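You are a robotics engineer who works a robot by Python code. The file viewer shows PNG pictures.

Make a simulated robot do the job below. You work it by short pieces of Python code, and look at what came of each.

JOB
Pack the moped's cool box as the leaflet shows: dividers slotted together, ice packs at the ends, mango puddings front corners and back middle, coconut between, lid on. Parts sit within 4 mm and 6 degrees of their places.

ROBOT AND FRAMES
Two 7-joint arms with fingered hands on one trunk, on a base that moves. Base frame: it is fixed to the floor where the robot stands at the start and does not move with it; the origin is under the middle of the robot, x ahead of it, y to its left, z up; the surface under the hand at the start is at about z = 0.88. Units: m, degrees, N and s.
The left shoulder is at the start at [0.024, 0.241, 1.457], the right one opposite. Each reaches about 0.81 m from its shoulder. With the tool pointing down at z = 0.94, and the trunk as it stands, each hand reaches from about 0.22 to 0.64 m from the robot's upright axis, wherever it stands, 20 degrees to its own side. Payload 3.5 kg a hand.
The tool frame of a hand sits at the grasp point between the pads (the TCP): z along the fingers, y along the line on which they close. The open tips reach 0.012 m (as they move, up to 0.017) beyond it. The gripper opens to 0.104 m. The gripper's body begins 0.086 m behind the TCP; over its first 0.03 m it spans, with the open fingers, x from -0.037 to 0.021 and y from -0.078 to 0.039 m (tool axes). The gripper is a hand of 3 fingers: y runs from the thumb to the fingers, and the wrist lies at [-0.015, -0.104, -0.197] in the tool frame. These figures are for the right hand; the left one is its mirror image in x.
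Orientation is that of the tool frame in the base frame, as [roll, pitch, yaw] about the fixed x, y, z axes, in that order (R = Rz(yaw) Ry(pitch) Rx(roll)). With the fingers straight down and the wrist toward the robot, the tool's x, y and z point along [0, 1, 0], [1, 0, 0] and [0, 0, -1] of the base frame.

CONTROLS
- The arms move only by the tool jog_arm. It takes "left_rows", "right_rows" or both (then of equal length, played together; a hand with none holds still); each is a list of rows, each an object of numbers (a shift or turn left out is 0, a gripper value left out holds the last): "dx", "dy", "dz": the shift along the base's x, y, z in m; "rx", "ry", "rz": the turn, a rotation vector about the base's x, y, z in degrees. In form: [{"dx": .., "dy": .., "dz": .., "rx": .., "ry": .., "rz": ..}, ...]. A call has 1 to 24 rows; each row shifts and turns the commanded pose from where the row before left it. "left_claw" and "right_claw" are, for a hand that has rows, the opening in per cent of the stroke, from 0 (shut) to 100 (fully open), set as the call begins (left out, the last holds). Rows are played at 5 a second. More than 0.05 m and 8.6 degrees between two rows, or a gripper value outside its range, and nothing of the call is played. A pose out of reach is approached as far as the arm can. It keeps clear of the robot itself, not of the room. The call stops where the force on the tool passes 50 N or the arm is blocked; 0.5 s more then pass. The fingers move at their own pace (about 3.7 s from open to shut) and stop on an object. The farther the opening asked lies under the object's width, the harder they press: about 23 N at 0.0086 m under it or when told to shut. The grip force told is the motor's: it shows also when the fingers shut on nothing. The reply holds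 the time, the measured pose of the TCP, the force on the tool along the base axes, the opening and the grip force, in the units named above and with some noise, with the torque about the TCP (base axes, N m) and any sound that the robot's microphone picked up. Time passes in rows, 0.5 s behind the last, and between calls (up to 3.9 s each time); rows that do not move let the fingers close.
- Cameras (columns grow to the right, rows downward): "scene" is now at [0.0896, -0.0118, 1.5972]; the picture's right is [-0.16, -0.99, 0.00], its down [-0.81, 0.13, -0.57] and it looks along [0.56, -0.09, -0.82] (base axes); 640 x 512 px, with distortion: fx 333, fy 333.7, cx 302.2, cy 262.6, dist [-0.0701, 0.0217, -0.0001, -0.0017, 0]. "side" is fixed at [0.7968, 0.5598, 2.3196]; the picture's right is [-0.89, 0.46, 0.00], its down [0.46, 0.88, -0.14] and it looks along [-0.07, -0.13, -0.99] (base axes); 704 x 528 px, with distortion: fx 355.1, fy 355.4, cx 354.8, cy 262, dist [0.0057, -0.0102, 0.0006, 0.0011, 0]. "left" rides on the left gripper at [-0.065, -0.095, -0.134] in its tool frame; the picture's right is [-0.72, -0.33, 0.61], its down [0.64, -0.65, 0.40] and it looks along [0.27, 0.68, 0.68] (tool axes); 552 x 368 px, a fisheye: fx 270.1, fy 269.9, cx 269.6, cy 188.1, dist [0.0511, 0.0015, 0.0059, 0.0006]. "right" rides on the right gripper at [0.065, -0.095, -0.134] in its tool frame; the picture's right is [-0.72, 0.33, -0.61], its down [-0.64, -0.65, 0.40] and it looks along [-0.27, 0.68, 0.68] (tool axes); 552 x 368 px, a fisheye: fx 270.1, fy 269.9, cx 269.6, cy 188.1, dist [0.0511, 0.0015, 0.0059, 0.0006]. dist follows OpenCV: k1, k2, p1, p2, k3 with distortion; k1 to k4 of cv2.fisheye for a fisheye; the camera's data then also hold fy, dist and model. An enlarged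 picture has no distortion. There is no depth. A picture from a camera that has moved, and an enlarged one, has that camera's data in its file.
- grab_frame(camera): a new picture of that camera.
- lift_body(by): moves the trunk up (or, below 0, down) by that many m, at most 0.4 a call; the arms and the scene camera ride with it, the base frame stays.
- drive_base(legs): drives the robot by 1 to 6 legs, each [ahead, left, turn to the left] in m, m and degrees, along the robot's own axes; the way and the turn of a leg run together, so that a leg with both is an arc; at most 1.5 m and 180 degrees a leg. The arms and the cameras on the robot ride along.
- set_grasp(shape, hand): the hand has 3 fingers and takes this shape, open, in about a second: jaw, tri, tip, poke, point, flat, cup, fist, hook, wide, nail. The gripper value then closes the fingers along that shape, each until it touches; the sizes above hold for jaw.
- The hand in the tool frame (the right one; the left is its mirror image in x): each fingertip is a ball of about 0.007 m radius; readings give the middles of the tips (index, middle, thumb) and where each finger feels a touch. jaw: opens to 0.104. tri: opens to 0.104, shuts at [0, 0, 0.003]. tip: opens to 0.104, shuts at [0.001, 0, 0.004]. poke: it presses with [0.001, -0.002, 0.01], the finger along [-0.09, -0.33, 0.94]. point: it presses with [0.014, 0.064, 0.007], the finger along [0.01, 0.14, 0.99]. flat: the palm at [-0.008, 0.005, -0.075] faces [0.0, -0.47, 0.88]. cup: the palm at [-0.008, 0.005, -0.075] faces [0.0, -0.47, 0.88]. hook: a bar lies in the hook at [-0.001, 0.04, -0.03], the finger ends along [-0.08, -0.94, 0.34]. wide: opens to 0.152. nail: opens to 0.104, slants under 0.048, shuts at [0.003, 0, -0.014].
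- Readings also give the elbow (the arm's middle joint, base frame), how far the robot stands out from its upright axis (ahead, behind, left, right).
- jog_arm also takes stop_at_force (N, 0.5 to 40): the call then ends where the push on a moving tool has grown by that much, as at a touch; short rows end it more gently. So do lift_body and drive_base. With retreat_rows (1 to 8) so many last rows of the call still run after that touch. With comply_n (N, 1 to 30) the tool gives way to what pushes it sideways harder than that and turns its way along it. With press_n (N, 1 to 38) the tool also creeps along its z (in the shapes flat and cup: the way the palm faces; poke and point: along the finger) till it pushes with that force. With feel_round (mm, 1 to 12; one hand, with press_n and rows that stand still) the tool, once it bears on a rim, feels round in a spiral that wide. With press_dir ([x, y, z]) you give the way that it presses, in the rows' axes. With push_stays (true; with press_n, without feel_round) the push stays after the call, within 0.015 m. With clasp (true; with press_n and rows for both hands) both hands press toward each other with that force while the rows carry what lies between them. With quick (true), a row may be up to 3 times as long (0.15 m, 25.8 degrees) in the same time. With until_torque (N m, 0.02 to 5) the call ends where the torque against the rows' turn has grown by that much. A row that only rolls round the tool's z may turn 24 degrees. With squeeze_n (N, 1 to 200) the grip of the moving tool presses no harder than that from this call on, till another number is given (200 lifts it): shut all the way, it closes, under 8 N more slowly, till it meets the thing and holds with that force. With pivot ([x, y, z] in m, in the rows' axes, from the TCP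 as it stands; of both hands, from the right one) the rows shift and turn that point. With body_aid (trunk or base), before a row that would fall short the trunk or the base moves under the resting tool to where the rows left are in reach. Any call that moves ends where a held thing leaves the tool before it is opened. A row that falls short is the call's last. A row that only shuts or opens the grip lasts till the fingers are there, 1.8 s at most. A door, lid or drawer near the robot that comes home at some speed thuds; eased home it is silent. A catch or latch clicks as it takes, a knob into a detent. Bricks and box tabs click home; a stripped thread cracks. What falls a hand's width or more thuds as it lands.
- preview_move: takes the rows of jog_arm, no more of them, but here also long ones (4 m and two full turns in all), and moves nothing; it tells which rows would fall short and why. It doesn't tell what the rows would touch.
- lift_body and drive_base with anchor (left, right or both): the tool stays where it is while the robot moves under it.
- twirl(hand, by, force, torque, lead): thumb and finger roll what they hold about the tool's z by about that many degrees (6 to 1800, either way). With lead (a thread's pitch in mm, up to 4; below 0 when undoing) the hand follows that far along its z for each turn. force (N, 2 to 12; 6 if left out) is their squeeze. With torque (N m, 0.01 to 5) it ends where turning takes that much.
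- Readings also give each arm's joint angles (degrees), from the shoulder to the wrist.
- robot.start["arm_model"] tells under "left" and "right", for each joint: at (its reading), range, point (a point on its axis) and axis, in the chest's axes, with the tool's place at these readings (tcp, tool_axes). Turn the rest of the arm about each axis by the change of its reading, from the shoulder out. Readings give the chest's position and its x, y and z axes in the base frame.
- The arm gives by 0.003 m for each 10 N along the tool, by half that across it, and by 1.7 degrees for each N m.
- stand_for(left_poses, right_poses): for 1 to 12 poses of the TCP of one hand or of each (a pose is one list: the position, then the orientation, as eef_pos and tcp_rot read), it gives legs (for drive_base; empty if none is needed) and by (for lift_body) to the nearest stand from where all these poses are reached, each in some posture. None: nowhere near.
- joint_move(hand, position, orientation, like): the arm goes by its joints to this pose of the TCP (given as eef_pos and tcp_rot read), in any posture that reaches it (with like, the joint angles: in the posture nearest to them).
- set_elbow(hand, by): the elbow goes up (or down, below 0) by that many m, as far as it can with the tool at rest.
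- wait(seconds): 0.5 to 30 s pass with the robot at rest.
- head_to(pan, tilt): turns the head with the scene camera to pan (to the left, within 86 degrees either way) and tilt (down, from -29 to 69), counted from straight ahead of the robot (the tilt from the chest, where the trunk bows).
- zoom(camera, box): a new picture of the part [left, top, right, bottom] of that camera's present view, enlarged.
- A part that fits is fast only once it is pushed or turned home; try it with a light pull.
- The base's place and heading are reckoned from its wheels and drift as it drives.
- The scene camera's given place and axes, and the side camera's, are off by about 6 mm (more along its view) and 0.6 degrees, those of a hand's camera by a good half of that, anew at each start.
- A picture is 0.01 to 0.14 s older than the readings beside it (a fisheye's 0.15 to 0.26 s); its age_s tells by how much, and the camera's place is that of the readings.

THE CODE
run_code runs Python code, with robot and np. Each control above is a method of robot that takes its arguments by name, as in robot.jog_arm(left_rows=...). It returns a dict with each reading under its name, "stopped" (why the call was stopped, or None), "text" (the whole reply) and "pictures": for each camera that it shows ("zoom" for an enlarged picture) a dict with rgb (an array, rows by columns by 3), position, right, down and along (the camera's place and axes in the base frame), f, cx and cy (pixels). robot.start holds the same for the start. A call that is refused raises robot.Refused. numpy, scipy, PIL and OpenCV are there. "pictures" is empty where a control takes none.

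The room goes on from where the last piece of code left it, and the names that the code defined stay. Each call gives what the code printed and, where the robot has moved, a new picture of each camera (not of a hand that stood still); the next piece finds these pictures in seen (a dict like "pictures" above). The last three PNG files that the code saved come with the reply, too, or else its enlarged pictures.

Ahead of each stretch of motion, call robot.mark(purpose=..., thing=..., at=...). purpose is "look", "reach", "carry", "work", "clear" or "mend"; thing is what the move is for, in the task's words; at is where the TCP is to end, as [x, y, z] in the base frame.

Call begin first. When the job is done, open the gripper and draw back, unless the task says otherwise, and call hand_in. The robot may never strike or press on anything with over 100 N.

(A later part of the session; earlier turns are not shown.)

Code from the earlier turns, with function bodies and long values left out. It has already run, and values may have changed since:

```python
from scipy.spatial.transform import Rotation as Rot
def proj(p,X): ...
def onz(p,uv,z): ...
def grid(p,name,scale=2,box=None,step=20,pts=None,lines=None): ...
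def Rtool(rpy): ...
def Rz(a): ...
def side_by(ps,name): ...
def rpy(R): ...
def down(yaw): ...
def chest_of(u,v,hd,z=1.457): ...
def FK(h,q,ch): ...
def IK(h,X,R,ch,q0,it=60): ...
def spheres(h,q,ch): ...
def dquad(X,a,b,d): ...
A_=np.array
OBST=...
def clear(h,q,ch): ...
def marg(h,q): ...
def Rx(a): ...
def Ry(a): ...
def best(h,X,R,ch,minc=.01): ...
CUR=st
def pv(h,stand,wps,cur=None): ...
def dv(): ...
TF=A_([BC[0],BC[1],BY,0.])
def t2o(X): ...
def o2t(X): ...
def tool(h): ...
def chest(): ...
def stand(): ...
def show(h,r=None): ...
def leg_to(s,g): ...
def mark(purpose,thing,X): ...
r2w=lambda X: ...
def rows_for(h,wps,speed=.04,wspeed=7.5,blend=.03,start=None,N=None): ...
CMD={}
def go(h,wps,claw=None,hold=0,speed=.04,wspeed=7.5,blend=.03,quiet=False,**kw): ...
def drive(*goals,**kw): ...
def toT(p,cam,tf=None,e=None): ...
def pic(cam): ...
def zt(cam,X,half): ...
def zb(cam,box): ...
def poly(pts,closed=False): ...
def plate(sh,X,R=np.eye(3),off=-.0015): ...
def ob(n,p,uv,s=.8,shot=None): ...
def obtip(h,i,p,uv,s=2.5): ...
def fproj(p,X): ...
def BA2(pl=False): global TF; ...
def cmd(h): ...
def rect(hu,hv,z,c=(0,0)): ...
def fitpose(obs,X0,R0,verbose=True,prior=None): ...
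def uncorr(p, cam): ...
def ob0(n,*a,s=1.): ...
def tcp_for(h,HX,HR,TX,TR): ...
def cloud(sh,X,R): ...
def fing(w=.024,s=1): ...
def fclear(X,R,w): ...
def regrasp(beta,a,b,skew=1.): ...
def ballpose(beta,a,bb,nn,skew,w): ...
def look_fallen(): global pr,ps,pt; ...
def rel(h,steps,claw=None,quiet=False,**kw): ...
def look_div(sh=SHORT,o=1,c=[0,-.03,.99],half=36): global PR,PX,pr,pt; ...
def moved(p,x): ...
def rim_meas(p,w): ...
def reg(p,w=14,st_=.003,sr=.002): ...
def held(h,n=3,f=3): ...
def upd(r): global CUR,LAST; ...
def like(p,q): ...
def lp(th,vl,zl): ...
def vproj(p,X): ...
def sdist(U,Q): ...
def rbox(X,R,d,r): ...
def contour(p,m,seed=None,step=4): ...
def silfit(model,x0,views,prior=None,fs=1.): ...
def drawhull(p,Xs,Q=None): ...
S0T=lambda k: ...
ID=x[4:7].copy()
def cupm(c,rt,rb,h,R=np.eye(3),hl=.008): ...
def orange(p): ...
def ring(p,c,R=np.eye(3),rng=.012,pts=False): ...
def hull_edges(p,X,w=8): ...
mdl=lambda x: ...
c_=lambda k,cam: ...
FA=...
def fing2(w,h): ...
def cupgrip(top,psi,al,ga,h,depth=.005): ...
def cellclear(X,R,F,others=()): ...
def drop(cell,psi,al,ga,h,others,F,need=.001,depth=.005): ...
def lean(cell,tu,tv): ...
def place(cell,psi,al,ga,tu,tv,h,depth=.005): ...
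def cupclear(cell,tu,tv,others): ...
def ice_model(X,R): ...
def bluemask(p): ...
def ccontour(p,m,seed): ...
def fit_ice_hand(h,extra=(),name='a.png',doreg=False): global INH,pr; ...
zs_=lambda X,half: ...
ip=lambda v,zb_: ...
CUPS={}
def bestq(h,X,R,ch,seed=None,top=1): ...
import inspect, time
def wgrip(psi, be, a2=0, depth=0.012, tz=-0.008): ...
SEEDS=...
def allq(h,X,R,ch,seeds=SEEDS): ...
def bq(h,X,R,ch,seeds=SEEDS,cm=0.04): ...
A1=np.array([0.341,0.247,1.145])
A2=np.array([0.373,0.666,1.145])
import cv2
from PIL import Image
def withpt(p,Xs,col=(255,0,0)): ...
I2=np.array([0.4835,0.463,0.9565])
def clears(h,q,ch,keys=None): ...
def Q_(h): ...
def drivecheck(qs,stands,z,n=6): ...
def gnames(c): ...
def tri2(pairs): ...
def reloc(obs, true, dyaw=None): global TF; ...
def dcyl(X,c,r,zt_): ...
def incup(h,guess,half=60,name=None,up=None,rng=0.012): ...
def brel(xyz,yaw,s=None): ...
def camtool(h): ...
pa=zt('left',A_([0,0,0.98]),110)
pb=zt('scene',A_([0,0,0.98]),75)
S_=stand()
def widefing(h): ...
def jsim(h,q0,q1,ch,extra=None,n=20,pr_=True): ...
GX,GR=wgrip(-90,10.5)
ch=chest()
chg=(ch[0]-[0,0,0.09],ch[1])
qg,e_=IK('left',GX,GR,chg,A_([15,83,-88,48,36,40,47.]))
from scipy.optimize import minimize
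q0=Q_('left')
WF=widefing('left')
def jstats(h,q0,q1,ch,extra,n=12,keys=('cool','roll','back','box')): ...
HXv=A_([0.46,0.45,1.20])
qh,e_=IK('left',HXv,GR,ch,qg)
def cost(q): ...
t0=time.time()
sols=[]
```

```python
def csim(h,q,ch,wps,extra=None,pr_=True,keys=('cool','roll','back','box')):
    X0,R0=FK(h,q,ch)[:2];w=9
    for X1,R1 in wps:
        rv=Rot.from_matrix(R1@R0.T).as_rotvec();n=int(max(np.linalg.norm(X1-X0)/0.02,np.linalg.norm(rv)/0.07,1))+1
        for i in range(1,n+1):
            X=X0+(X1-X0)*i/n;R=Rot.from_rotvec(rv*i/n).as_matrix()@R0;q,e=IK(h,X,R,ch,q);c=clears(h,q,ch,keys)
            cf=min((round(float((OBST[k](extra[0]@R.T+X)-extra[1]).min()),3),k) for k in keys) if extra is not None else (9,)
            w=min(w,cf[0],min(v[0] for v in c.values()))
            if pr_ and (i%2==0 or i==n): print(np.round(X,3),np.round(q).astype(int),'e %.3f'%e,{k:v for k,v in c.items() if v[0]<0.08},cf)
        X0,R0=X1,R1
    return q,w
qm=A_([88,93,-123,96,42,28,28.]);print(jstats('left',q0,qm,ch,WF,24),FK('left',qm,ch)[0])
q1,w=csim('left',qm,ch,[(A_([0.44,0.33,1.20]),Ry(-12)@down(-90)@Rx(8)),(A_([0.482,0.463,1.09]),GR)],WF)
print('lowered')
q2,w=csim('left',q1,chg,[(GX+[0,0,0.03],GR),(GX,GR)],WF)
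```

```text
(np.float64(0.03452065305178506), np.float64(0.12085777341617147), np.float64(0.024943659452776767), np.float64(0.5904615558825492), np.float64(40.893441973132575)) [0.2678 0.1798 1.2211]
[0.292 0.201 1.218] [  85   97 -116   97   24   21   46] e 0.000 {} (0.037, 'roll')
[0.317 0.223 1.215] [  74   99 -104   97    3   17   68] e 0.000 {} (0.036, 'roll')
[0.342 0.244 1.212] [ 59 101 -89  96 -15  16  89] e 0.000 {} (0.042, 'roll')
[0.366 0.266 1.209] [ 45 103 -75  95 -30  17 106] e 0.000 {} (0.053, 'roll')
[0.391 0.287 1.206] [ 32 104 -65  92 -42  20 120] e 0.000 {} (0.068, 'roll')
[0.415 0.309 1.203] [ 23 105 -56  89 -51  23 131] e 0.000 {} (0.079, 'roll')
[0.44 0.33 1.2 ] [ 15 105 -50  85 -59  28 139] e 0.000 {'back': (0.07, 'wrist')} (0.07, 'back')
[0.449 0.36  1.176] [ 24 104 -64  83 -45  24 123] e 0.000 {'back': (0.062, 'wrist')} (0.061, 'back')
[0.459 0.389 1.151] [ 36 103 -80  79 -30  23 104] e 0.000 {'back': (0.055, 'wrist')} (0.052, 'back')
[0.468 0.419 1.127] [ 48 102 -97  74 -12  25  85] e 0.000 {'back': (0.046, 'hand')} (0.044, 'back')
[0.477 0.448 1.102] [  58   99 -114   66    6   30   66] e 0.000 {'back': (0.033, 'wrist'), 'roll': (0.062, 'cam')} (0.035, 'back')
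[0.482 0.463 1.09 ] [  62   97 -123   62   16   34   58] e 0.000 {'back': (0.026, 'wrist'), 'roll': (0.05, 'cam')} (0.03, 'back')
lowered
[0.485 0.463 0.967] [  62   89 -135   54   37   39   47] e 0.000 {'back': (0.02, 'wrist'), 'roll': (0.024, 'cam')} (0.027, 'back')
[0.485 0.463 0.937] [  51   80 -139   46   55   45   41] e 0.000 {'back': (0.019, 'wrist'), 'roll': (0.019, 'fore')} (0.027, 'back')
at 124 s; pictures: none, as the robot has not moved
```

```python
for q1_ in (15,30,45):
  qg,e_=IK('left',GX,GR,chg,A_([q1_,83,-88-(q1_-15)*1.05,48,36,40,47.]))
  print('qg',np.round(qg),clears('left',qg,chg,['roll','back']))
  for hz in (1.10,1.14,1.18):
    HXv=A_([0.478,0.463,hz])
    qa,_=csim('left',qg,chg,[(HXv-[0,0,0.09],GR)],WF,False)
    qb,w=csim('left',qa,chg,[(GX,GR)],WF,False)
    print(hz,np.round(qa),np.round(jstats('left',qm,qa,ch,WF,24),3),np.round(qb),w)
    if q1_==30 and hz==1.14: qH=qa.copy()
jsim('left',qm,qH,ch,WF,10)
jsim('left',q0,qm,ch,WF,14)
```

```text
qg [ 15.  83. -88.  46.  35.  41.  47.] {'back': (0.02, 'wrist'), 'roll': (0.018, 'fore')}
1.1 [ 16.  98. -86.  65.  33.  35.  49.] [-0.013  0.04   0.002  0.384 38.413] [ 15.  83. -89.  46.  36.  41.  47.] 0.007
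1.14 [ 16. 105. -84.  71.  30.  35.  53.] [-0.013  0.042  0.012  0.375 38.475] [ 16.  83. -89.  46.  36.  41.  47.] -0.002
1.18 [ 15. 111. -81.  75.  27.  36.  57.] [-0.012  0.047  0.03   0.372 38.542] [ 16.  83. -90.  46.  36.  41.  47.] -0.001
qg [  27.   82. -104.   46.   41.   42.   45.] {'back': (0.02, 'wrist'), 'roll': (0.018, 'fore')}
1.1 [ 33.  98. -99.  65.  26.  34.  52.] [-0.014  0.039  0.001  0.384 38.471] [  29.   82. -107.   46.   42.   42.   45.] 0.007
1.14 [ 32. 105. -93.  71.  18.  34.  59.] [-0.011  0.04   0.01   0.374 38.559] [  30.   82. -108.   46.   42.   42.   45.] -0.002
1.18 [ 29. 110. -88.  75.  14.  34.  65.] [-0.011  0.043  0.025  0.369 38.647] [  31.   82. -109.   46.   43.   42.   45.] -0.001
qg [  38.   82. -120.   46.   47.   43.   43.] {'back': (0.02, 'wrist'), 'roll': (0.019, 'fore')}
1.1 [  49.   99. -111.   65.   18.   33.   57.] [-0.013  0.038  0.001  0.383 38.536] [  43.   81. -126.   46.   49.   43.   43.] 0.007
1.14 [  46.  105. -101.   71.    7.   33.   66.] [-0.011  0.037  0.006  0.372 38.653] [  44.   81. -128.   46.   50.   44.   42.] -0.002
1.18 [ 41. 110. -93.  75.   1.  34.  73.] [-0.005  0.038  0.02   0.366 38.767] [  45.   81. -129.   46.   50.   44.   42.] -0.001
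0.00 [0.268 0.18  1.221] tilt 40 dev 0.00 elbow [0.27 0.6  1.47] (0.093, 'hand', 'roll') (0.047, 'fing', 'roll')
0.10 [0.29  0.202 1.2  ] tilt 36 dev 0.01 elbow [0.27 0.61 1.47] (0.071, 'hand', 'roll') (0.023, 'fing', 'roll')
0.20 [0.312 0.227 1.182] tilt 33 dev 0.03 elbow [0.27 0.61 1.47] (0.052, 'hand', 'roll') (0.001, 'fing', 'roll')
0.30 [0.334 0.254 1.165] tilt 29 dev 0.03 elbow [0.27 0.62 1.48] (0.037, 'hand', 'roll') (-0.009, 'fing', 'roll')
0.40 [0.356 0.283 1.152] tilt 25 dev 0.04 elbow [0.27 0.62 1.48] (0.03, 'hand', 'roll') (0.005, 'fing', 'roll')
0.50 [0.378 0.312 1.142] tilt 22 dev 0.04 elbow [0.27 0.63 1.49] (0.031, 'hand', 'roll') (0.02, 'fing', 'roll')
0.60 [0.399 0.343 1.135] tilt 18 dev 0.04 elbow [0.27 0.63 1.5 ] (0.039, 'hand', 'roll') (0.029, 'fing', 'roll')
0.70 [0.419 0.374 1.131] tilt 14 dev 0.03 elbow [0.26 0.63 1.5 ] (0.051, 'hand', 'roll') (0.043, 'fing', 'roll')
0.80 [0.439 0.405 1.131] tilt 12 dev 0.03 elbow [0.26 0.63 1.51] (0.052, 'wrist', 'back') (0.061, 'fing', 'roll')
0.90 [0.459 0.434 1.134] tilt 10 dev 0.01 elbow [0.26 0.63 1.52] (0.041, 'wrist', 'back') (0.055, 'fing', 'back')
1.00 [0.478 0.463 1.14 ] tilt 10 dev 0.00 elbow [0.26 0.63 1.53] (0.03, 'wrist', 'back') (0.034, 'fing', 'back')
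0.00 [-0.074  0.135  1.246] tilt nan dev 0.00 elbow [-0.05  0.41  1.22] (0.043, 'elbow', 'cool') (0.241, 'fing', 'cool')
0.07 [-0.081  0.093  1.271] tilt 13 dev 0.05 elbow [-0.01  0.39  1.23] (0.034, 'elbow', 'cool') (0.271, 'fing', 'cool')
0.14 [-0.093  0.062  1.289] tilt 24 dev 0.08 elbow [0.03 0.38 1.24] (0.038, 'elbow', 'cool') (0.28, 'fing', 'box')
0.21 [-0.104  0.04   1.295] tilt 32 dev 0.10 elbow [0.06 0.37 1.26] (0.036, 'elbow', 'cool') (0.28, 'fing', 'box')
0.29 [-0.11   0.026  1.291] tilt 37 dev 0.11 elbow [0.1  0.37 1.28] (0.053, 'elbow', 'cool') (0.272, 'fing', 'box')
0.36 [-0.106  0.017  1.277] tilt 40 dev 0.12 elbow [0.13 0.37 1.3 ] (0.084, 'elbow', 'cool') (0.259, 'fing', 'box')
0.43 [-0.09   0.014  1.258] tilt 41 dev 0.12 elbow [0.16 0.38 1.33] (0.12, 'elbow', 'cool') (0.242, 'fing', 'box')
0.50 [-0.062  0.016  1.237] tilt 40 dev 0.12 elbow [0.19 0.39 1.36] (0.158, 'elbow', 'cool') (0.224, 'fing', 'box')
0.57 [-0.022  0.023  1.218] tilt 38 dev 0.12 elbow [0.22 0.41 1.38] (0.19, 'elbow', 'roll') (0.207, 'fing', 'box')
0.64 [0.025 0.035 1.205] tilt 36 dev 0.12 elbow [0.24 0.43 1.41] (0.18, 'cam', 'cool') (0.194, 'fing', 'box')
0.71 [0.076 0.053 1.197] tilt 34 dev 0.11 elbow [0.26 0.46 1.43] (0.164, 'cam', 'cool') (0.19, 'fing', 'box')
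0.79 [0.128 0.077 1.196] tilt 33 dev 0.09 elbow [0.27 0.49 1.45] (0.158, 'cam', 'cool') (0.175, 'fing', 'roll')
0.86 [0.179 0.106 1.201] tilt 33 dev 0.07 elbow [0.27 0.52 1.46] (0.154, 'wrist', 'roll') (0.125, 'fing', 'roll')
0.93 [0.226 0.141 1.21 ] tilt 36 dev 0.04 elbow [0.28 0.56 1.47] (0.117, 'hand', 'roll') (0.079, 'fing', 'roll')
1.00 [0.268 0.18  1.221] tilt 40 dev 0.00 elbow [0.27 0.6  1.47] (0.093, 'hand', 'roll') (0.047, 'fing', 'roll')
at 124 s; pictures: none, as the robot has not moved
```

```python
def oversph(p,h,q,ch,names=('wrist','cam','fore','hand')):
    im=np.ascontiguousarray(p['rgb']).copy()
    for nm,X,r_ in spheres(h,q,ch):
        if nm not in names: continue
        d=X-p['position'];d/=np.linalg.norm(d);a_=np.cross(d,[0,0,1.]);a_/=np.linalg.norm(a_);b_=np.cross(d,a_)
        th=np.linspace(0,2*np.pi,30);U=proj(p,X+r_*(np.outer(np.cos(th),a_)+np.outer(np.sin(th),b_)))
        cv2.polylines(im,[np.round(U).astype(np.int32)],True,(255,0,0) if nm in('wrist','cam') else (255,255,0),1)
    return im
ims=[]
for h_ in ('left','right'):
    X,R,pts,ax=FK(h_,Q_(h_),ch);print(X-tool(h_)[0])
    ims.append(oversph(zt('scene',(pts[5]*2+X)/3,110),h_,Q_(h_),ch))
Image.fromarray(np.hstack(ims)).save('a.png');ims=[]
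for h_ in ('left','right'):
    X,R,pts,ax=FK(h_,Q_(h_),ch)
    ims.append(oversph(zt('side',(pts[5]*2+X)/3,50),h_,Q_(h_),ch))
Image.fromarray(np.hstack(ims)).save('b.png')
```

```text
[-0.0009  0.0009 -0.0007]
[-0.0006 -0.0012  0.    ]
at 124 s; pictures: a.png, b.png
```

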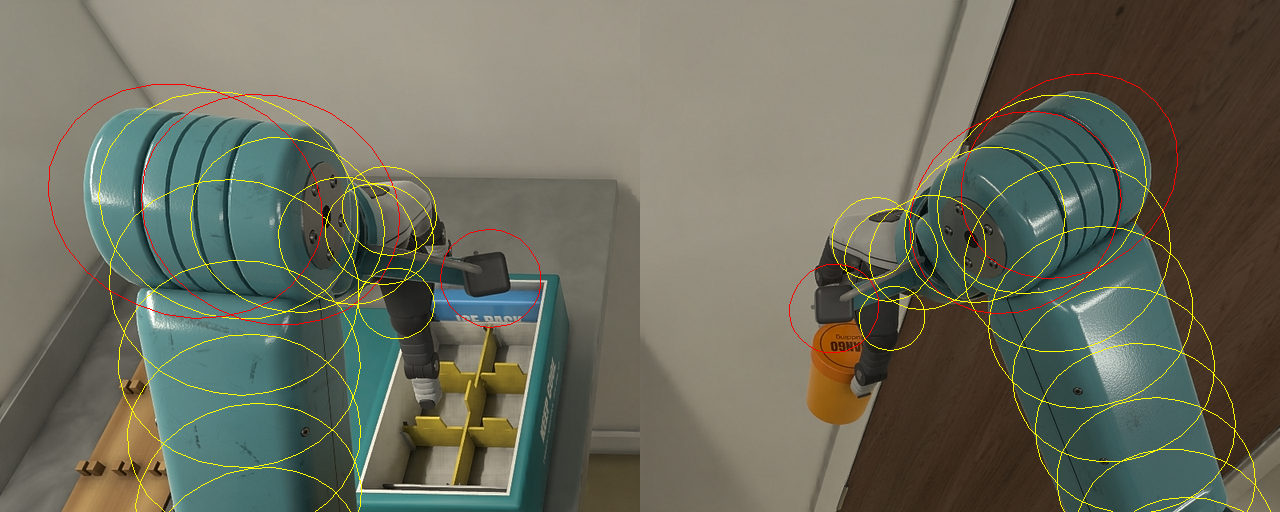

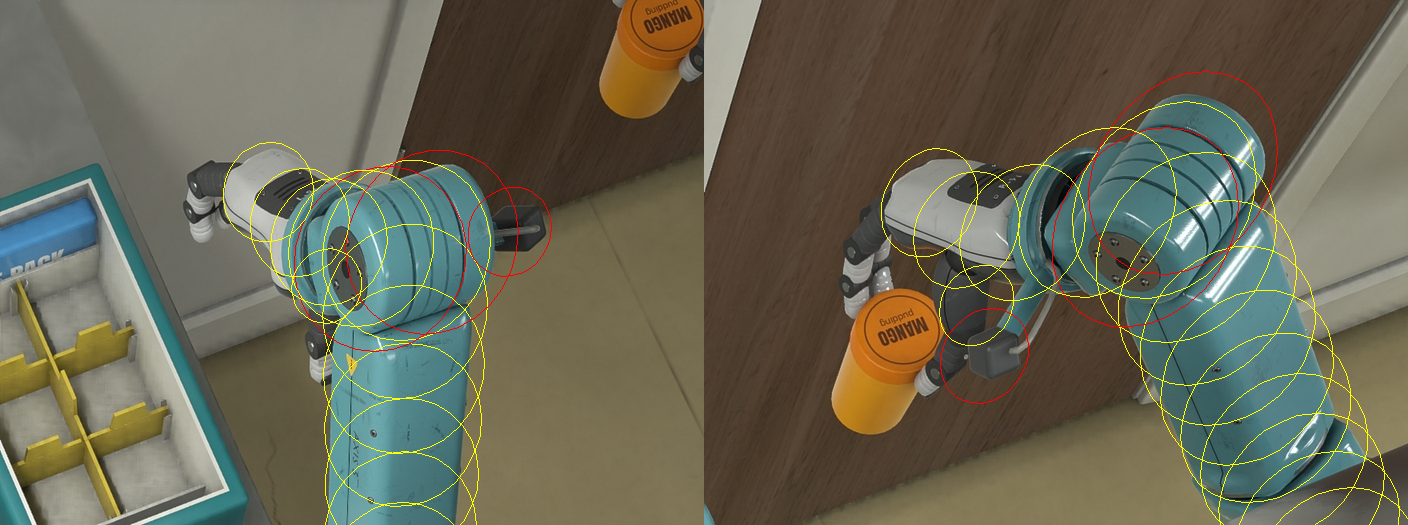

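```python
_sph0=spheres
def spheres(h,q,ch):
    S=[s for s in _sph0(h,q,ch) if s[0]!='wrist'];S=[(n_,X,0.015) if n_=='cam' else (n_,X,r_) for n_,X,r_ in S]
    X,R,pts,ax=FK(h,q,ch);a_=ax[5];b_=ax[4];c_=np.cross(a_,b_)
    for s_ in (-0.033,0.033):
        for th in np.arange(8)*np.pi/4: S.append(('wrist',pts[5]+s_*a_+0.023*(np.cos(th)*b_+np.sin(th)*c_),0.012))
    return S
OBST['roll']=lambda X: dquad(X,A_([0.193,0.258,0.879]),A_([0.225,0.678,0.879]),A_([0.343,0.247,1.145]))-0.002
print(OBST['roll'](A_([[0.357,0.456,1.2],[0.4,0.456,1.145],[0.4,0.456,0.9]])))
GR9=Ry(-9)@down(-90)
qg,e_=IK('left',GX,GR,chg,A_([25,83,-100,48,38,40,47.]))
def hov(v_,z_): return IK('left',A_([0.487,v_,z_]),GR9,ch,A_([30,105,-93,71,18,34,59.]))[0]
for v_,z_ in ((0.44,1.12),(0.40,1.12)):
    qH=hov(v_,z_)
    def cost(q):
        tot=0
        for a_,b_ in ((q0,q),(q,qH)):
            c,dev,sag,L,tl=jstats('left',a_,b_,ch,WF,10,('cool','roll'))
            tot+=30*max(0,0.033-c)+10*max(0,dev-0.15)+20*max(0,sag-0.03)+L+tl*0.002+0.001*np.abs(a_-b_).max()
        return tot+0.05*max(0,12-marg('left',q))+0.03*max(0,20-abs(q[5]))
    t0=time.time()
    for s0 in (qm,[70,80,-90,90,0,-25,50]):
        o=minimize(cost,A_(s0,float),method='Nelder-Mead',options=dict(maxfev=500,initial_simplex=np.vstack([s0,A_(s0)+12*np.eye(7)])))
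        X,R,_,_=FK('left',o.x,ch);sols.append((o.x,qH))
        print(round(o.fun,3),np.round(o.x),np.round(qH),np.round(jstats('left',q0,o.x,ch,WF,24),3),np.round(jstats('left',o.x,qH,ch,WF,24),3),X,time.time()-t0)
```

```text
[0.053  0.039  0.1542]
1.217 [  86.  118. -121.  107.   48.   20.   14.] [ 28.  98. -88.  62.  15.  36.  65.] [ 0.029  0.132  0.019  0.65  43.431] [ 0.02   0.021  0.     0.221 37.494] [0.351  0.3115 1.2272] 6.293982982635498
1.11 [ 81.  87. -94.  92.  82. -46.  40.] [ 28.  98. -88.  62.  15.  36.  65.] [ 0.033  0.086  0.024  0.509 15.864] [-0.017  0.089  0.     0.362 16.772] [0.326  0.199  1.2111] 12.680825233459473
1.216 [  87.  112. -120.   99.   47.   20.   28.] [ 24.  95. -77.  62.   3.  33.  75.] [ 0.03   0.142  0.022  0.681 39.656] [ 0.021  0.024  0.     0.194 35.859] [0.3832 0.2904 1.2285] 6.47881555557251
1.081 [ 76.  79. -86.  91.  63. -68.  73.] [ 24.  95. -77.  62.   3.  33.  75.] [ 0.033  0.087  0.012  0.504 11.852] [-0.03   0.094  0.     0.334 17.048] [0.3432 0.197  1.2057] 13.1122727394104
at 124 s; pictures: none, as the robot has not moved
```

```python
def jmove(h,X,R,like):
    Ro=Rz(TF[2])@R;e_=Rot.from_matrix(Ro).as_euler('xyz',degrees=True)
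    assert np.allclose(Rtool(e_),Rot.from_matrix(Ro).as_matrix(),atol=1e-6)
    r=robot.joint_move(hand=h,position=[float(v) for v in t2o(A_(X))],orientation=[float(v) for v in e_],like=[float(v) for v in like])
    upd(r);CMD.pop(h,None);show(h,r);return r
qm=A_([87,116,-120,106,47,22,16.]);print(np.round(jstats('left',q0,qm,ch,WF,30),3))
Xm,Rm_,_,_=FK('left',qm,ch);print(Xm)
mark('reach','ice pack',GX)
r=robot.set_grasp(shape='wide',hand='left');upd(r);print(CUR['left_fingertips'],CUR['left_grip_width'],stand(),chest())
ch=chest();Xm,Rm_,_,_=FK('left',qm,ch)
r=jmove('left',Xm,Rm_,qm)
print(stand(),held('right'))
```

```text
[ 0.029  0.13   0.023  0.641 43.619]
[0.3459 0.2942 1.2393]
[[-0.0059, 0.0822, -0.0144], [0.0114, 0.0826, -0.0122], [0.0006, -0.0837, -0.0141]] 0.1508 [ -0.2661   0.5321 -79.3414   1.4867] (array([-0.2671,  0.527 ,  1.4867]), array([[ 0.1825, -0.9832, -0.0076],
       [ 0.9832,  0.1825,  0.    ],
       [ 0.0013, -0.0074,  1.    ]]))
left tcp [0.3461 0.2933 1.2395] rot [ 16.8 -37.8 -97.7] F [-0.5  0.1  0.4] T [-0.02 -0.   -0.01] w 0.152 0.1 q [  87.  116. -120.  106.   47.   22.   16.] (0.099, 'hand', 'roll') t 129.1
   stopped: None {'right_touch': [[0.0037, 0.0237, 0.0041], [-0.0089, 0.0231, 0.004], [-0.0007, -0.0311, 0.003]]}
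[ -0.2661   0.532  -79.3414   1.4861] True
at 129 s; pictures: scene, left, side
```

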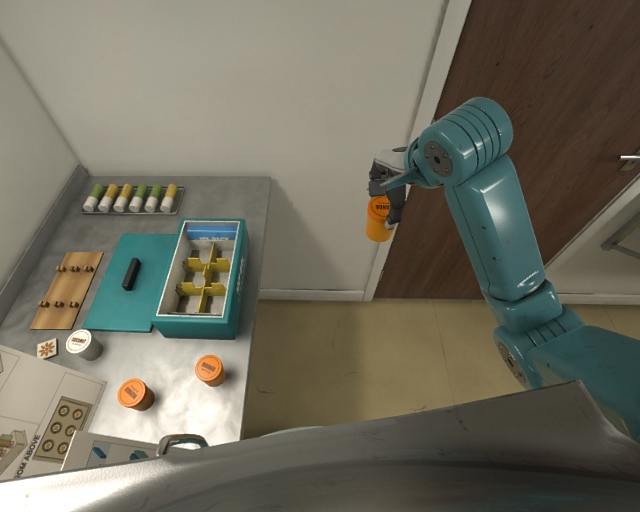

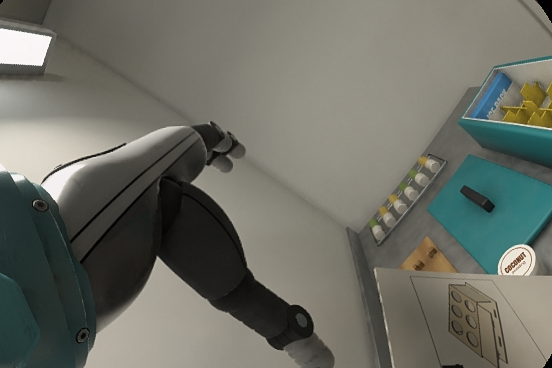

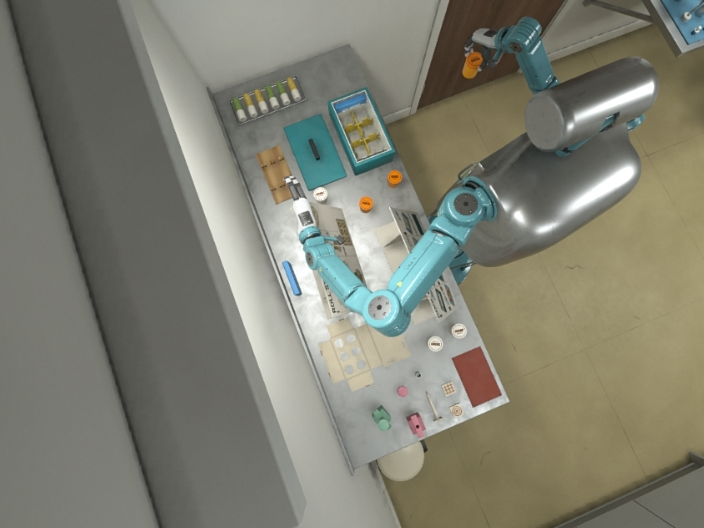

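```python
pl=zb('left',(0,0,110,110))
grid(pl,'c.png',1)
for px in [(130,260),(230,370),(280,180)]:
    d=onz(pl,px,2.0)-pl['position'];print(px,[np.round(pl['position']+d*(u_-pl['position'][0])/d[0],2) for u_ in (0.44,0.536)])
ch=chest();X,R=tool('left');T_=A_(CUR['left_fingertips'])@R.T+X
ps_=zt('side',X,45);ps_['rgb']=oversph(ps_,'left',Q_('left'),ch,('cam','wrist'))
Image.fromarray(withpt(ps_,T_,(0,255,0))).save('a.png')
pa=zt('left',A_([0.22,0.1,0.95]),90);print(ring(zt('left',CUPS['c1'],28),CUPS['c1']))
pb=zt('left',A_([0.40,0.22,1.10]),80)
Image.fromarray(withpt(pb,[A1,[0.525,0.0,0.879],[0.525,-0.2,0.879],[0.525,0.1,0.93],[0.525,-0.1,0.93],[0.535,0.1,0.93]])).save('b.png')
```

```text
(130, 260) [array([ 0.44, -0.29,  2.75]), array([ 0.54, -0.69,  3.55])]
(230, 370) [array([ 0.44, -0.05,  2.08]), array([ 0.54, -0.31,  2.52])]
(280, 180) [array([ 0.44,  1.43, -0.23]), array([ 0.54,  1.96, -1.05])]
(array([0.2523, 0.1856, 0.945 ]), np.float64(0.022690951198796223), 55)
at 129 s; pictures: c.png, a.png, b.png
```

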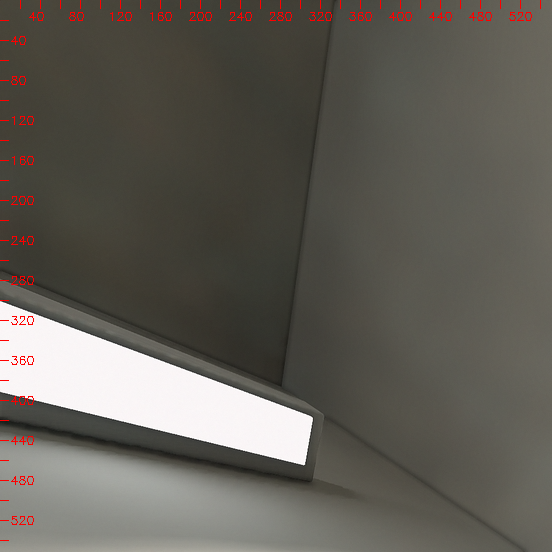

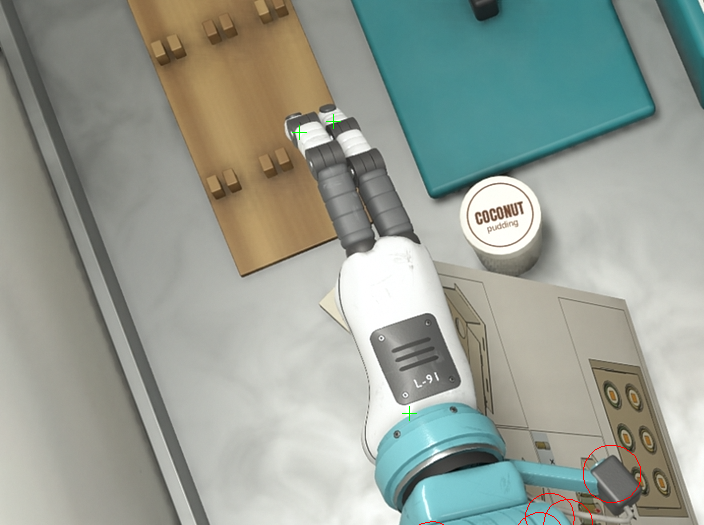

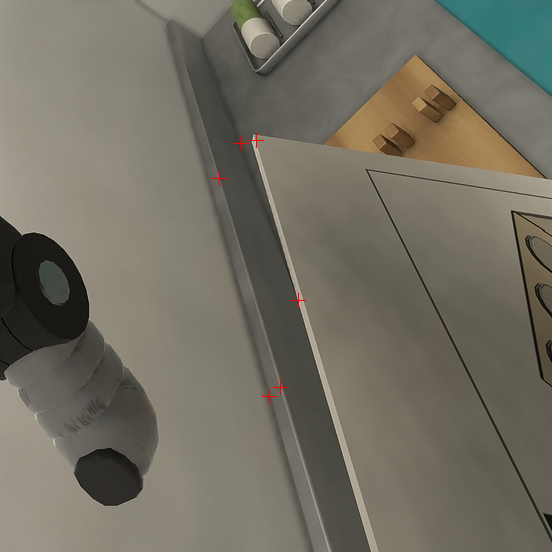

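```python
for px in [(315,415),(313,480),(0,285),(0,425)]:
    d=onz(pl,px,2.0)-pl['position'];print(px,[np.round(pl['position']+d*(z_-pl['position'][2])/d[2],2) for z_ in (1.6,1.8,2.0)])
qH=hov(0.44,1.125);s_=jstats('left',Q_('left'),qH,ch,WF,24);print(np.round(qH),np.round(s_,3),np.round(jstats('left',Q_('left'),qH,ch,WF,24,('roll',)),3))
d=onz(pl,(313,480),2.0)-pl['position'];zl=(pl['position']+d*(0.536-pl['position'][0])/d[0])[2];print('lamp z',zl)
if s_[0]>0.015 and zl>1.6:
    r=jmove('left',A_([0.487,0.44,1.125]),GR9,qH)
```

```text
(315, 415) [array([0.34, 0.2 , 1.6 ]), array([0.39, 0.05, 1.8 ]), array([ 0.44, -0.1 ,  2.  ])]
(313, 480) [array([0.4 , 0.19, 1.6 ]), array([0.48, 0.04, 1.8 ]), array([ 0.56, -0.12,  2.  ])]
(0, 285) [array([0.34, 0.32, 1.6 ]), array([0.38, 0.24, 1.8 ]), array([0.43, 0.16, 2.  ])]
(0, 425) [array([0.4 , 0.32, 1.6 ]), array([0.48, 0.25, 1.8 ]), array([0.57, 0.17, 2.  ])]
[ 28.  99. -88.  64.  14.  36.  65.] [ 0.02   0.018  0.     0.238 39.584] [ 0.039  0.018  0.     0.238 39.584]
lamp z 1.9420243264359596
left tcp [0.487  0.439  1.1248] rot [  8.9   0.1 -90. ] F [0.1 0.4 0. ] T [ 0.04  0.   -0.03] w 0.152 0.0 q [ 32.  99. -90.  63.  12.  36.  66.] (0.021, 'wrist', 'back') t 131.6
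   stopped: None {'right_touch': [[0.0035, 0.0239, 0.0034], [-0.0087, 0.023, 0.004], [-0.0015, -0.03, 0.0029]]}
at 132 s; pictures: scene, left, side
```

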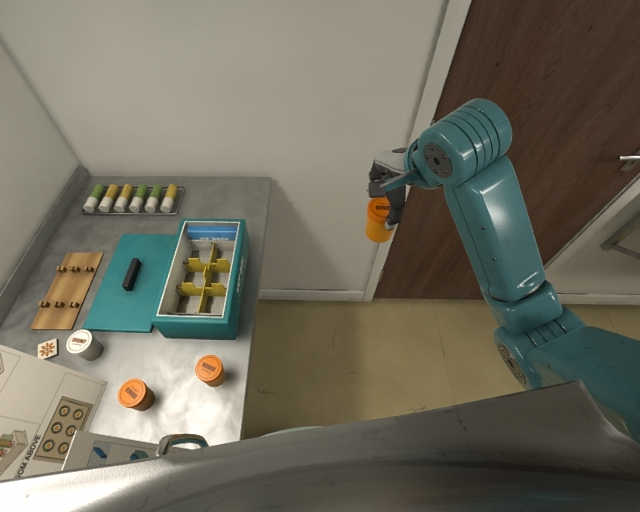

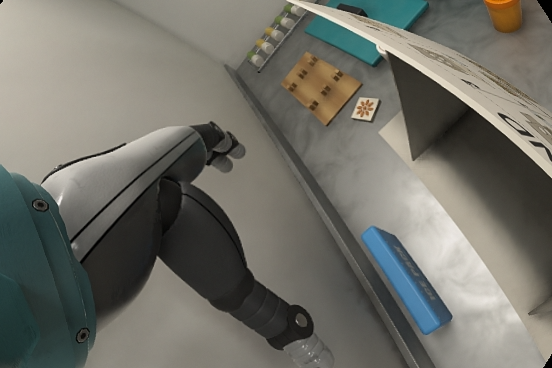

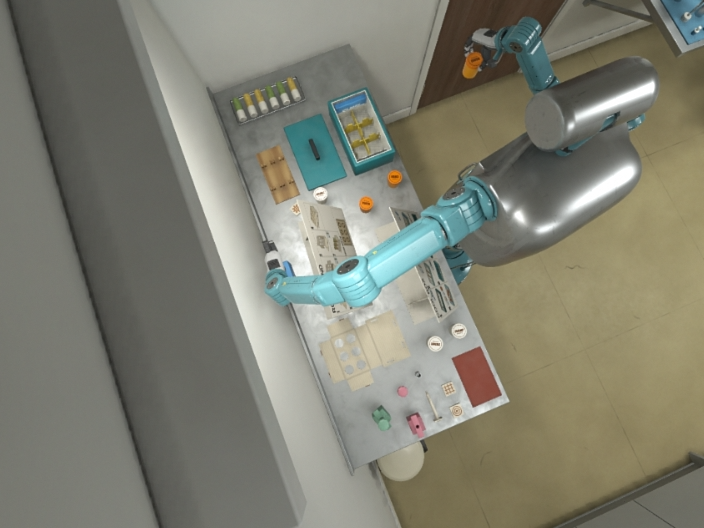

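```python
def fit_i2(half=75):
    pp=zt('left',I2-[0,0,0.035],half);Qc=ccontour(pp,bluemask(pp),I2-[0,0.03,0.01])
    x_,e_=silfit(lambda x: ice_model(A_([x[0],x[1],0.879+ID[2]/2]),Rz(np.degrees(x[2]))),A_([I2[0],I2[1],np.pi/2]),[(pp,Qc)])
    x2,e2=silfit(lambda x: ice_model(A_([x[0],x[1],x[3]]),Rz(np.degrees(x[2]))),np.r_[x_,0.879+ID[2]/2],[(pp,Qc)])
    print(x_[:2],np.degrees(x_[2]),e_,'free z',x2[:2],np.degrees(x2[2]),x2[3]+ID[2]/2,e2)
    side_by([drawhull(pp,[ice_model(A_([x_[0],x_[1],0.879+ID[2]/2]),Rz(np.degrees(x_[2])))],Qc)],'a.png')
    return x_,x2,(pp,Qc)
F1=fit_i2()
pb=zb('left',(270,0,552,282));pb['rgb']=withpt(pb,[A1+(A2-A1)*t for t in np.linspace(0,0.6,7)]);grid(pb,'b.png',1)
ch=chest();X,R=tool('left');T_=A_(CUR['left_fingertips'])@R.T+X
ps_=zt('side',X+[-0.05,0.06,0.1],45);ps_['rgb']=oversph(ps_,'left',Q_('left'),ch,('cam','wrist'))
Image.fromarray(withpt(ps_,T_,(0,255,0))).save('c.png')
chg=(ch[0]-[0,0,0.09],ch[1])
for dz in (0.03,0.06,0.09): print(clears('left',Q_('left'),(ch[0]-[0,0,dz],ch[1]),('roll','back','cool')))
q2,w=csim('left',Q_('left'),chg,[(A_([0.489,0.452,0.995]),GR9),(GX+[0,0,0.035],GR),(GX,GR)],WF);print(w)
```

```text
[0.4811 0.4655] 89.90615752031532 0.3011621202680246 free z [0.4802 0.4657] 89.90109551079254 0.9595109560662273 0.2683389640175946
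{'back': (0.021, 'wrist'), 'cool': (0.257, 'upper'), 'roll': (0.068, 'cam')}
{'back': (0.021, 'wrist'), 'cool': (0.227, 'upper'), 'roll': (0.041, 'cam')}
{'back': (0.021, 'wrist'), 'cool': (0.197, 'upper'), 'roll': (0.02, 'cam')}
[0.488 0.448 1.008] [ 32  95 -96  58  19  37  60] e 0.000 {'back': (0.017, 'wrist'), 'roll': (0.017, 'cam')} (0.024, 'back')
[0.489 0.452 0.995] [ 32  92 -98  55  24  38  57] e 0.000 {'back': (0.015, 'wrist'), 'roll': (0.022, 'cam')} (0.023, 'back')
[0.485 0.463 0.972] [  30   90 -102   55   34   38   48] e 0.000 {'back': (0.022, 'wrist'), 'roll': (0.028, 'cam')} (0.027, 'back')
[0.485 0.463 0.937] [  26   82 -104   45   41   42   45] e 0.000 {'back': (0.022, 'wrist'), 'roll': (0.018, 'fore')} (0.027, 'back')
0.015
at 132 s; pictures: a.png, b.png, c.png
```

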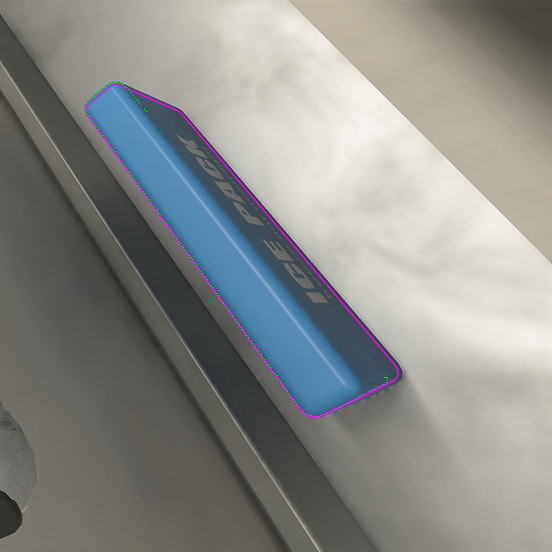

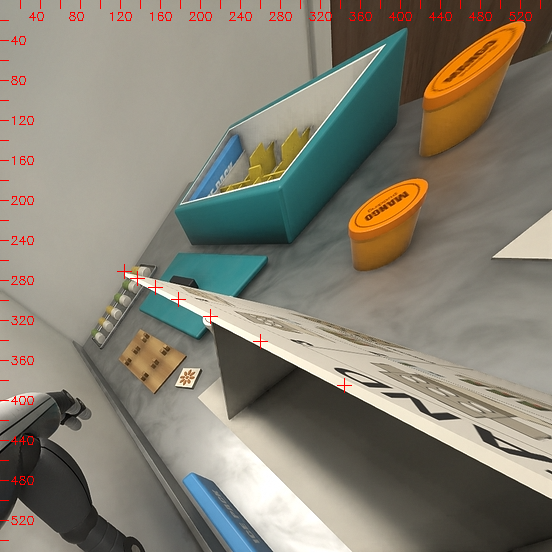

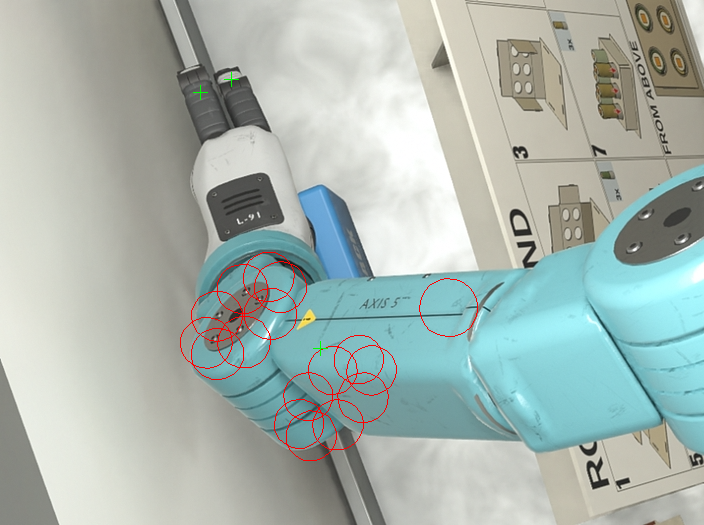

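```python
reloc([F1[0][:2]*0.7+I2[:2]*0.3],[I2],0)
r=robot.lift_body(by=-0.09,stop_at_force=8);upd(r);CMD.clear();show('left',r);print(stand(),held('right'))
ch=chest()
def wgrip2(be,depth=0.013):
    R=Ry(-be)@down(-90.1); return I2-[0,0,depth]-R@A_([0.0016,0,-0.009]),R
GX,GR=wgrip2(10.5)
q2,w=csim('left',Q_('left'),ch,[(A_([0.4885,0.452,0.997]),GR9),(GX+[0,0,0.032],GR),(GX,GR)],WF);print(w)
if r['stopped'] is None and w>0.011:
    r=go('left',[(A_([0.4885,0.452,0.997]),GR9),(GX+[0,0,0.032],GR)],speed=0.014,blend=0.015)
    F2=fit_i2(110)
```

```text
TF [ 0.4379 -0.0907 -4.9586  0.    ] -> [ 0.4364 -0.0887 -4.9586  0.    ] res mm [[0.0, 0.0]] stand [ -0.2644   0.5303 -79.3414   1.4876]
left tcp [0.4884 0.4385 1.0356] rot [  8.9   0.  -90. ] F [-0.5  0.3 -0.5] T [ 0.02  0.03 -0.01] w 0.152 0.1 q [ 11. 100. -76.  64.  25.  37.  58.] (0.017, 'wrist', 'back') t 137.7
   stopped: None {'right_touch': [[0.0049, 0.0234, 0.0035], [-0.0098, 0.0224, 0.0037], [0.0004, -0.0313, 0.0034]]}
[ -0.2644   0.5303 -79.3414   1.399 ] True
[0.488 0.447 1.01 ] [ 11  96 -79  60  28  38  55] e 0.000 {'back': (0.015, 'wrist'), 'roll': (0.017, 'cam')} (0.023, 'back')
[0.488 0.452 0.997] [ 11  93 -80  57  30  39  53] e 0.000 {'back': (0.015, 'wrist'), 'roll': (0.021, 'cam')} (0.023, 'back')
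[0.484 0.463 0.966] [ 10  90 -83  55  38  39  45] e 0.000 {'back': (0.023, 'wrist'), 'roll': (0.03, 'cam')} (0.029, 'back')
[0.484 0.463 0.934] [ 10  83 -83  46  37  41  45] e 0.000 {'back': (0.023, 'wrist'), 'roll': (0.016, 'fore')} (0.029, 'back')
0.015
left tcp [0.4821 0.4624 0.9663] rot [ 10.4   0.  -90. ] F [ 0.4 -0.1  0.1] T [0.01 0.01 0.04] w 0.152 0.1 q [ 10.  90. -82.  55.  37.  39.  45.] (0.023, 'wrist', 'back') t 139.6
   stopped: None {'right_touch': [[0.0047, 0.0231, 0.0046], [-0.0088, 0.0225, 0.0042], [-0.0004, -0.0306, 0.0036]], "left joints allow a turn about the tool's z of": [30.0, -30.0]}
[0.4821 0.4605] 89.91200965456694 0.2901461296454002 free z [0.4817 0.4607] 89.89869509066588 0.957071788135957 0.2900617344895906
at 140 s; pictures: scene, right, left, side, a.png
```

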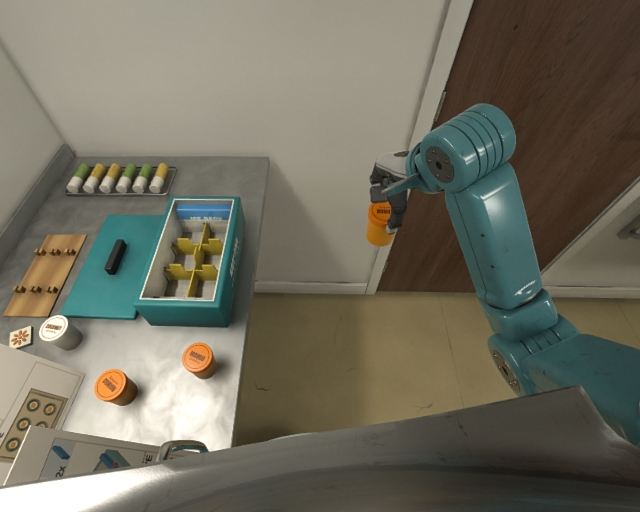

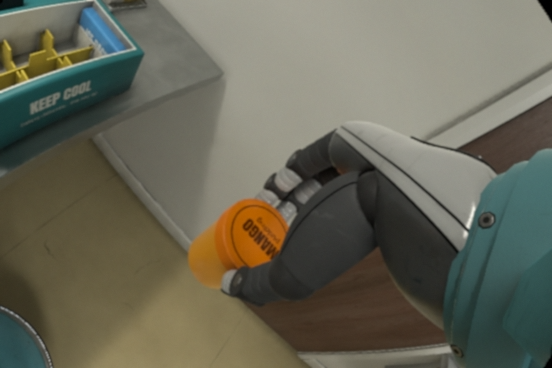

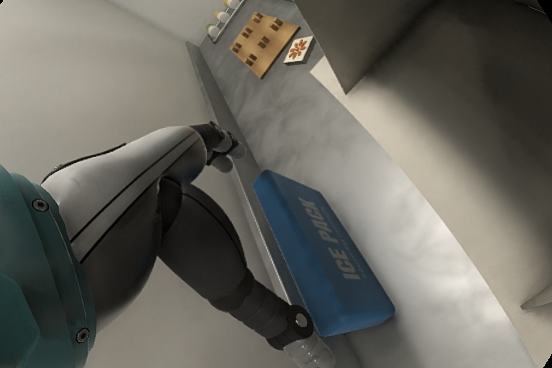

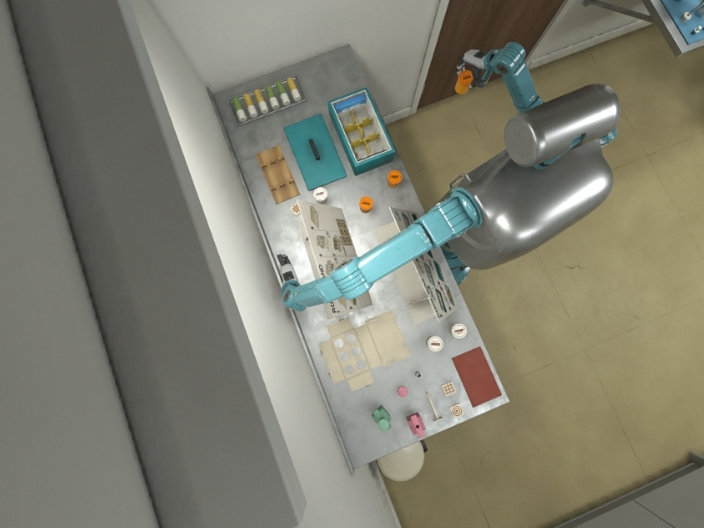

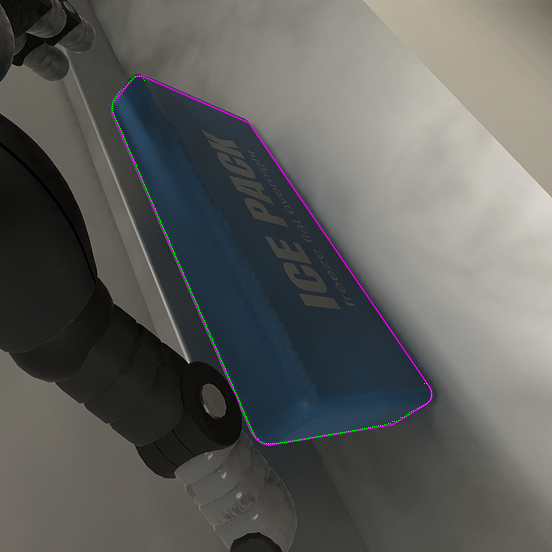

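```python
def tipcirc(p,h):
    X,R=tool(h);im=np.ascontiguousarray(p['rgb']).astype(float);im=np.clip(255*(im/255)**0.6,0,255).astype(np.uint8)
    for T_ in A_(CUR[h+'_fingertips'])@R.T+X:
        d=T_-p['position'];d/=np.linalg.norm(d);a_=np.cross(d,[0.3,0.2,1.]);a_/=np.linalg.norm(a_);b_=np.cross(d,a_)
        th=np.linspace(0,2*np.pi,30);U=proj(p,T_+0.007*(np.outer(np.cos(th),a_)+np.outer(np.sin(th),b_)))
        cv2.polylines(im,[np.round(U).astype(np.int32)],True,(255,0,0),1)
    return im
X,R=tool('left');T_=A_(CUR['left_fingertips'])@R.T+X;print(T_)
p1=zb('left',(195,105,275,185));p2=zb('left',(265,288,345,368));p3=zt('side',T_[0],20)
Image.fromarray(np.hstack([tipcirc(p1,'left'),tipcirc(p2,'left')])).save('a.png');Image.fromarray(tipcirc(p3,'left')).save('b.png')
```

```text
[[0.4725 0.379  0.9792]
 [0.491  0.3797 0.9814]
 [0.4787 0.5456 0.9817]]
at 140 s; pictures: a.png, b.png
```

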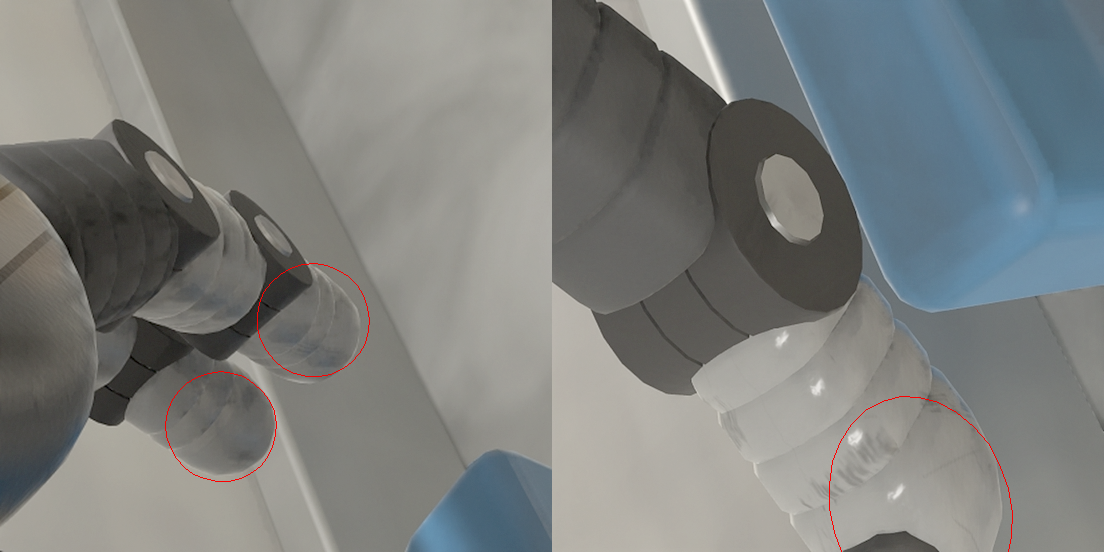

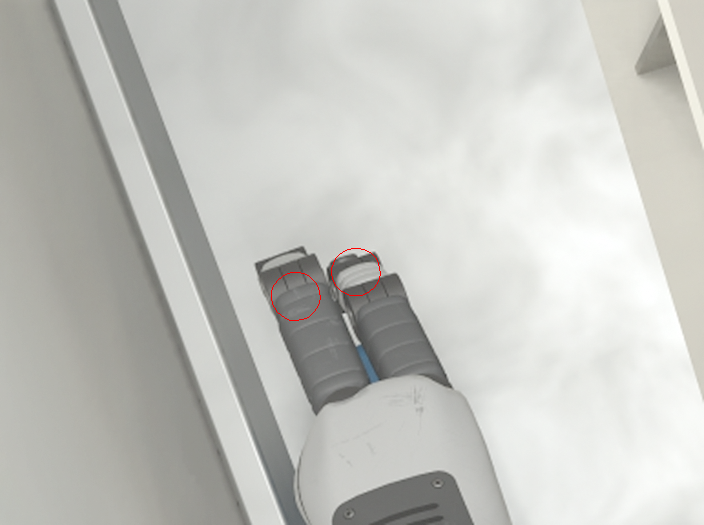

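```python
def intool(p,px,h,xplane):
    X,R=tool(h);o=R.T@(p['position']-X);d=R.T@(A_(p['along'])+A_(p['right'])*(px[0]-p['cx'])/p['f']+A_(p['down'])*(px[1]-p['cy'])/p['f'])
    return np.round((o+d*(xplane-o[0])/d[0])*1000,1)
for xp in (-0.007,-0.009,-0.011,-0.014):
    print(xp,'IP',intool(p2,(238,198),'left',xp),'disc rim',intool(p2,(205,98),'left',xp),intool(p2,(275,315),'left',xp),intool(p2,(157,175),'left',xp),intool(p2,(310,240),'left',xp))
for xp in (-0.013,-0.016,-0.02):
    print(xp,'idx DIP',intool(p1,(273,237),'left',xp),'PIP',intool(p1,(170,177),'left',xp))
p4=zb('left',(200,228,340,368));Image.fromarray(tipcirc(p4,'left')).save('a.png')
print(FA)
```

```text
-0.007 IP [ -7.  -63.3 -28.3] disc rim [ -7.  -54.8 -27. ] [ -7.  -72.1 -29.9] [ -7. -62. -39.] [ -7.  -66.4 -19.3]
-0.009 IP [ -9.  -64.4 -32.1] disc rim [ -9.  -56.3 -30.8] [ -9.  -72.9 -33.6] [ -9.  -63.2 -42.4] [ -9.  -67.4 -23.4]
-0.011 IP [-11.  -65.6 -35.8] disc rim [-11.  -57.7 -34.6] [-11.  -73.7 -37.3] [-11.  -64.4 -45.8] [-11.  -68.4 -27.5]
-0.014 IP [-14.  -67.3 -41.5] disc rim [-14.  -59.9 -40.3] [-14.  -75.  -42.9] [-14.  -66.2 -50.9] [-14.  -70.  -33.6]
-0.013 idx DIP [-13.   82.  -27.7] PIP [-13.   76.5 -45.5]
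-0.016 idx DIP [-16.   71.6 -34. ] PIP [-16.   66.4 -50.8]
-0.02 idx DIP [-20.   57.8 -42.5] PIP [-20.   53.1 -57.9]
{'idx': ([(0.006, 0.019, 0.0036), (0.007, 0.0265, -0.0086), (0.0085, 0.034, -0.0327), (0.01, 0.022, -0.075)], [(0.006, 0.0585, 0.003), (0.0065, 0.056, -0.012), (0.008, 0.049, -0.036), (0.01, 0.022, -0.075)], (0.007, 0.0078, 0.0086, 0.01)), 'mid': ([(-0.011, 0.019, 0.0034), (-0.0105, 0.03, -0.007), (-0.01, 0.042, -0.03), (-0.009, 0.028, -0.075)], [(-0.011, 0.059, 0.0035), (-0.0105, 0.064, -0.011), (-0.01, 0.065, -0.037), (-0.009, 0.028, -0.075)], (0.007, 0.0078, 0.0086, 0.01)), 'th': ([(0, -0.0205, 0.003), (0, -0.0315, -0.0154), (-0.003, -0.04, -0.045), (-0.005, -0.035, -0.085)], [(0, -0.06, 0.002), (0, -0.056, -0.02), (-0.003, -0.05, -0.05), (-0.005, -0.035, -0.085)], (0.0078, 0.009, 0.012, 0.018))}
at 140 s; pictures: a.png
```

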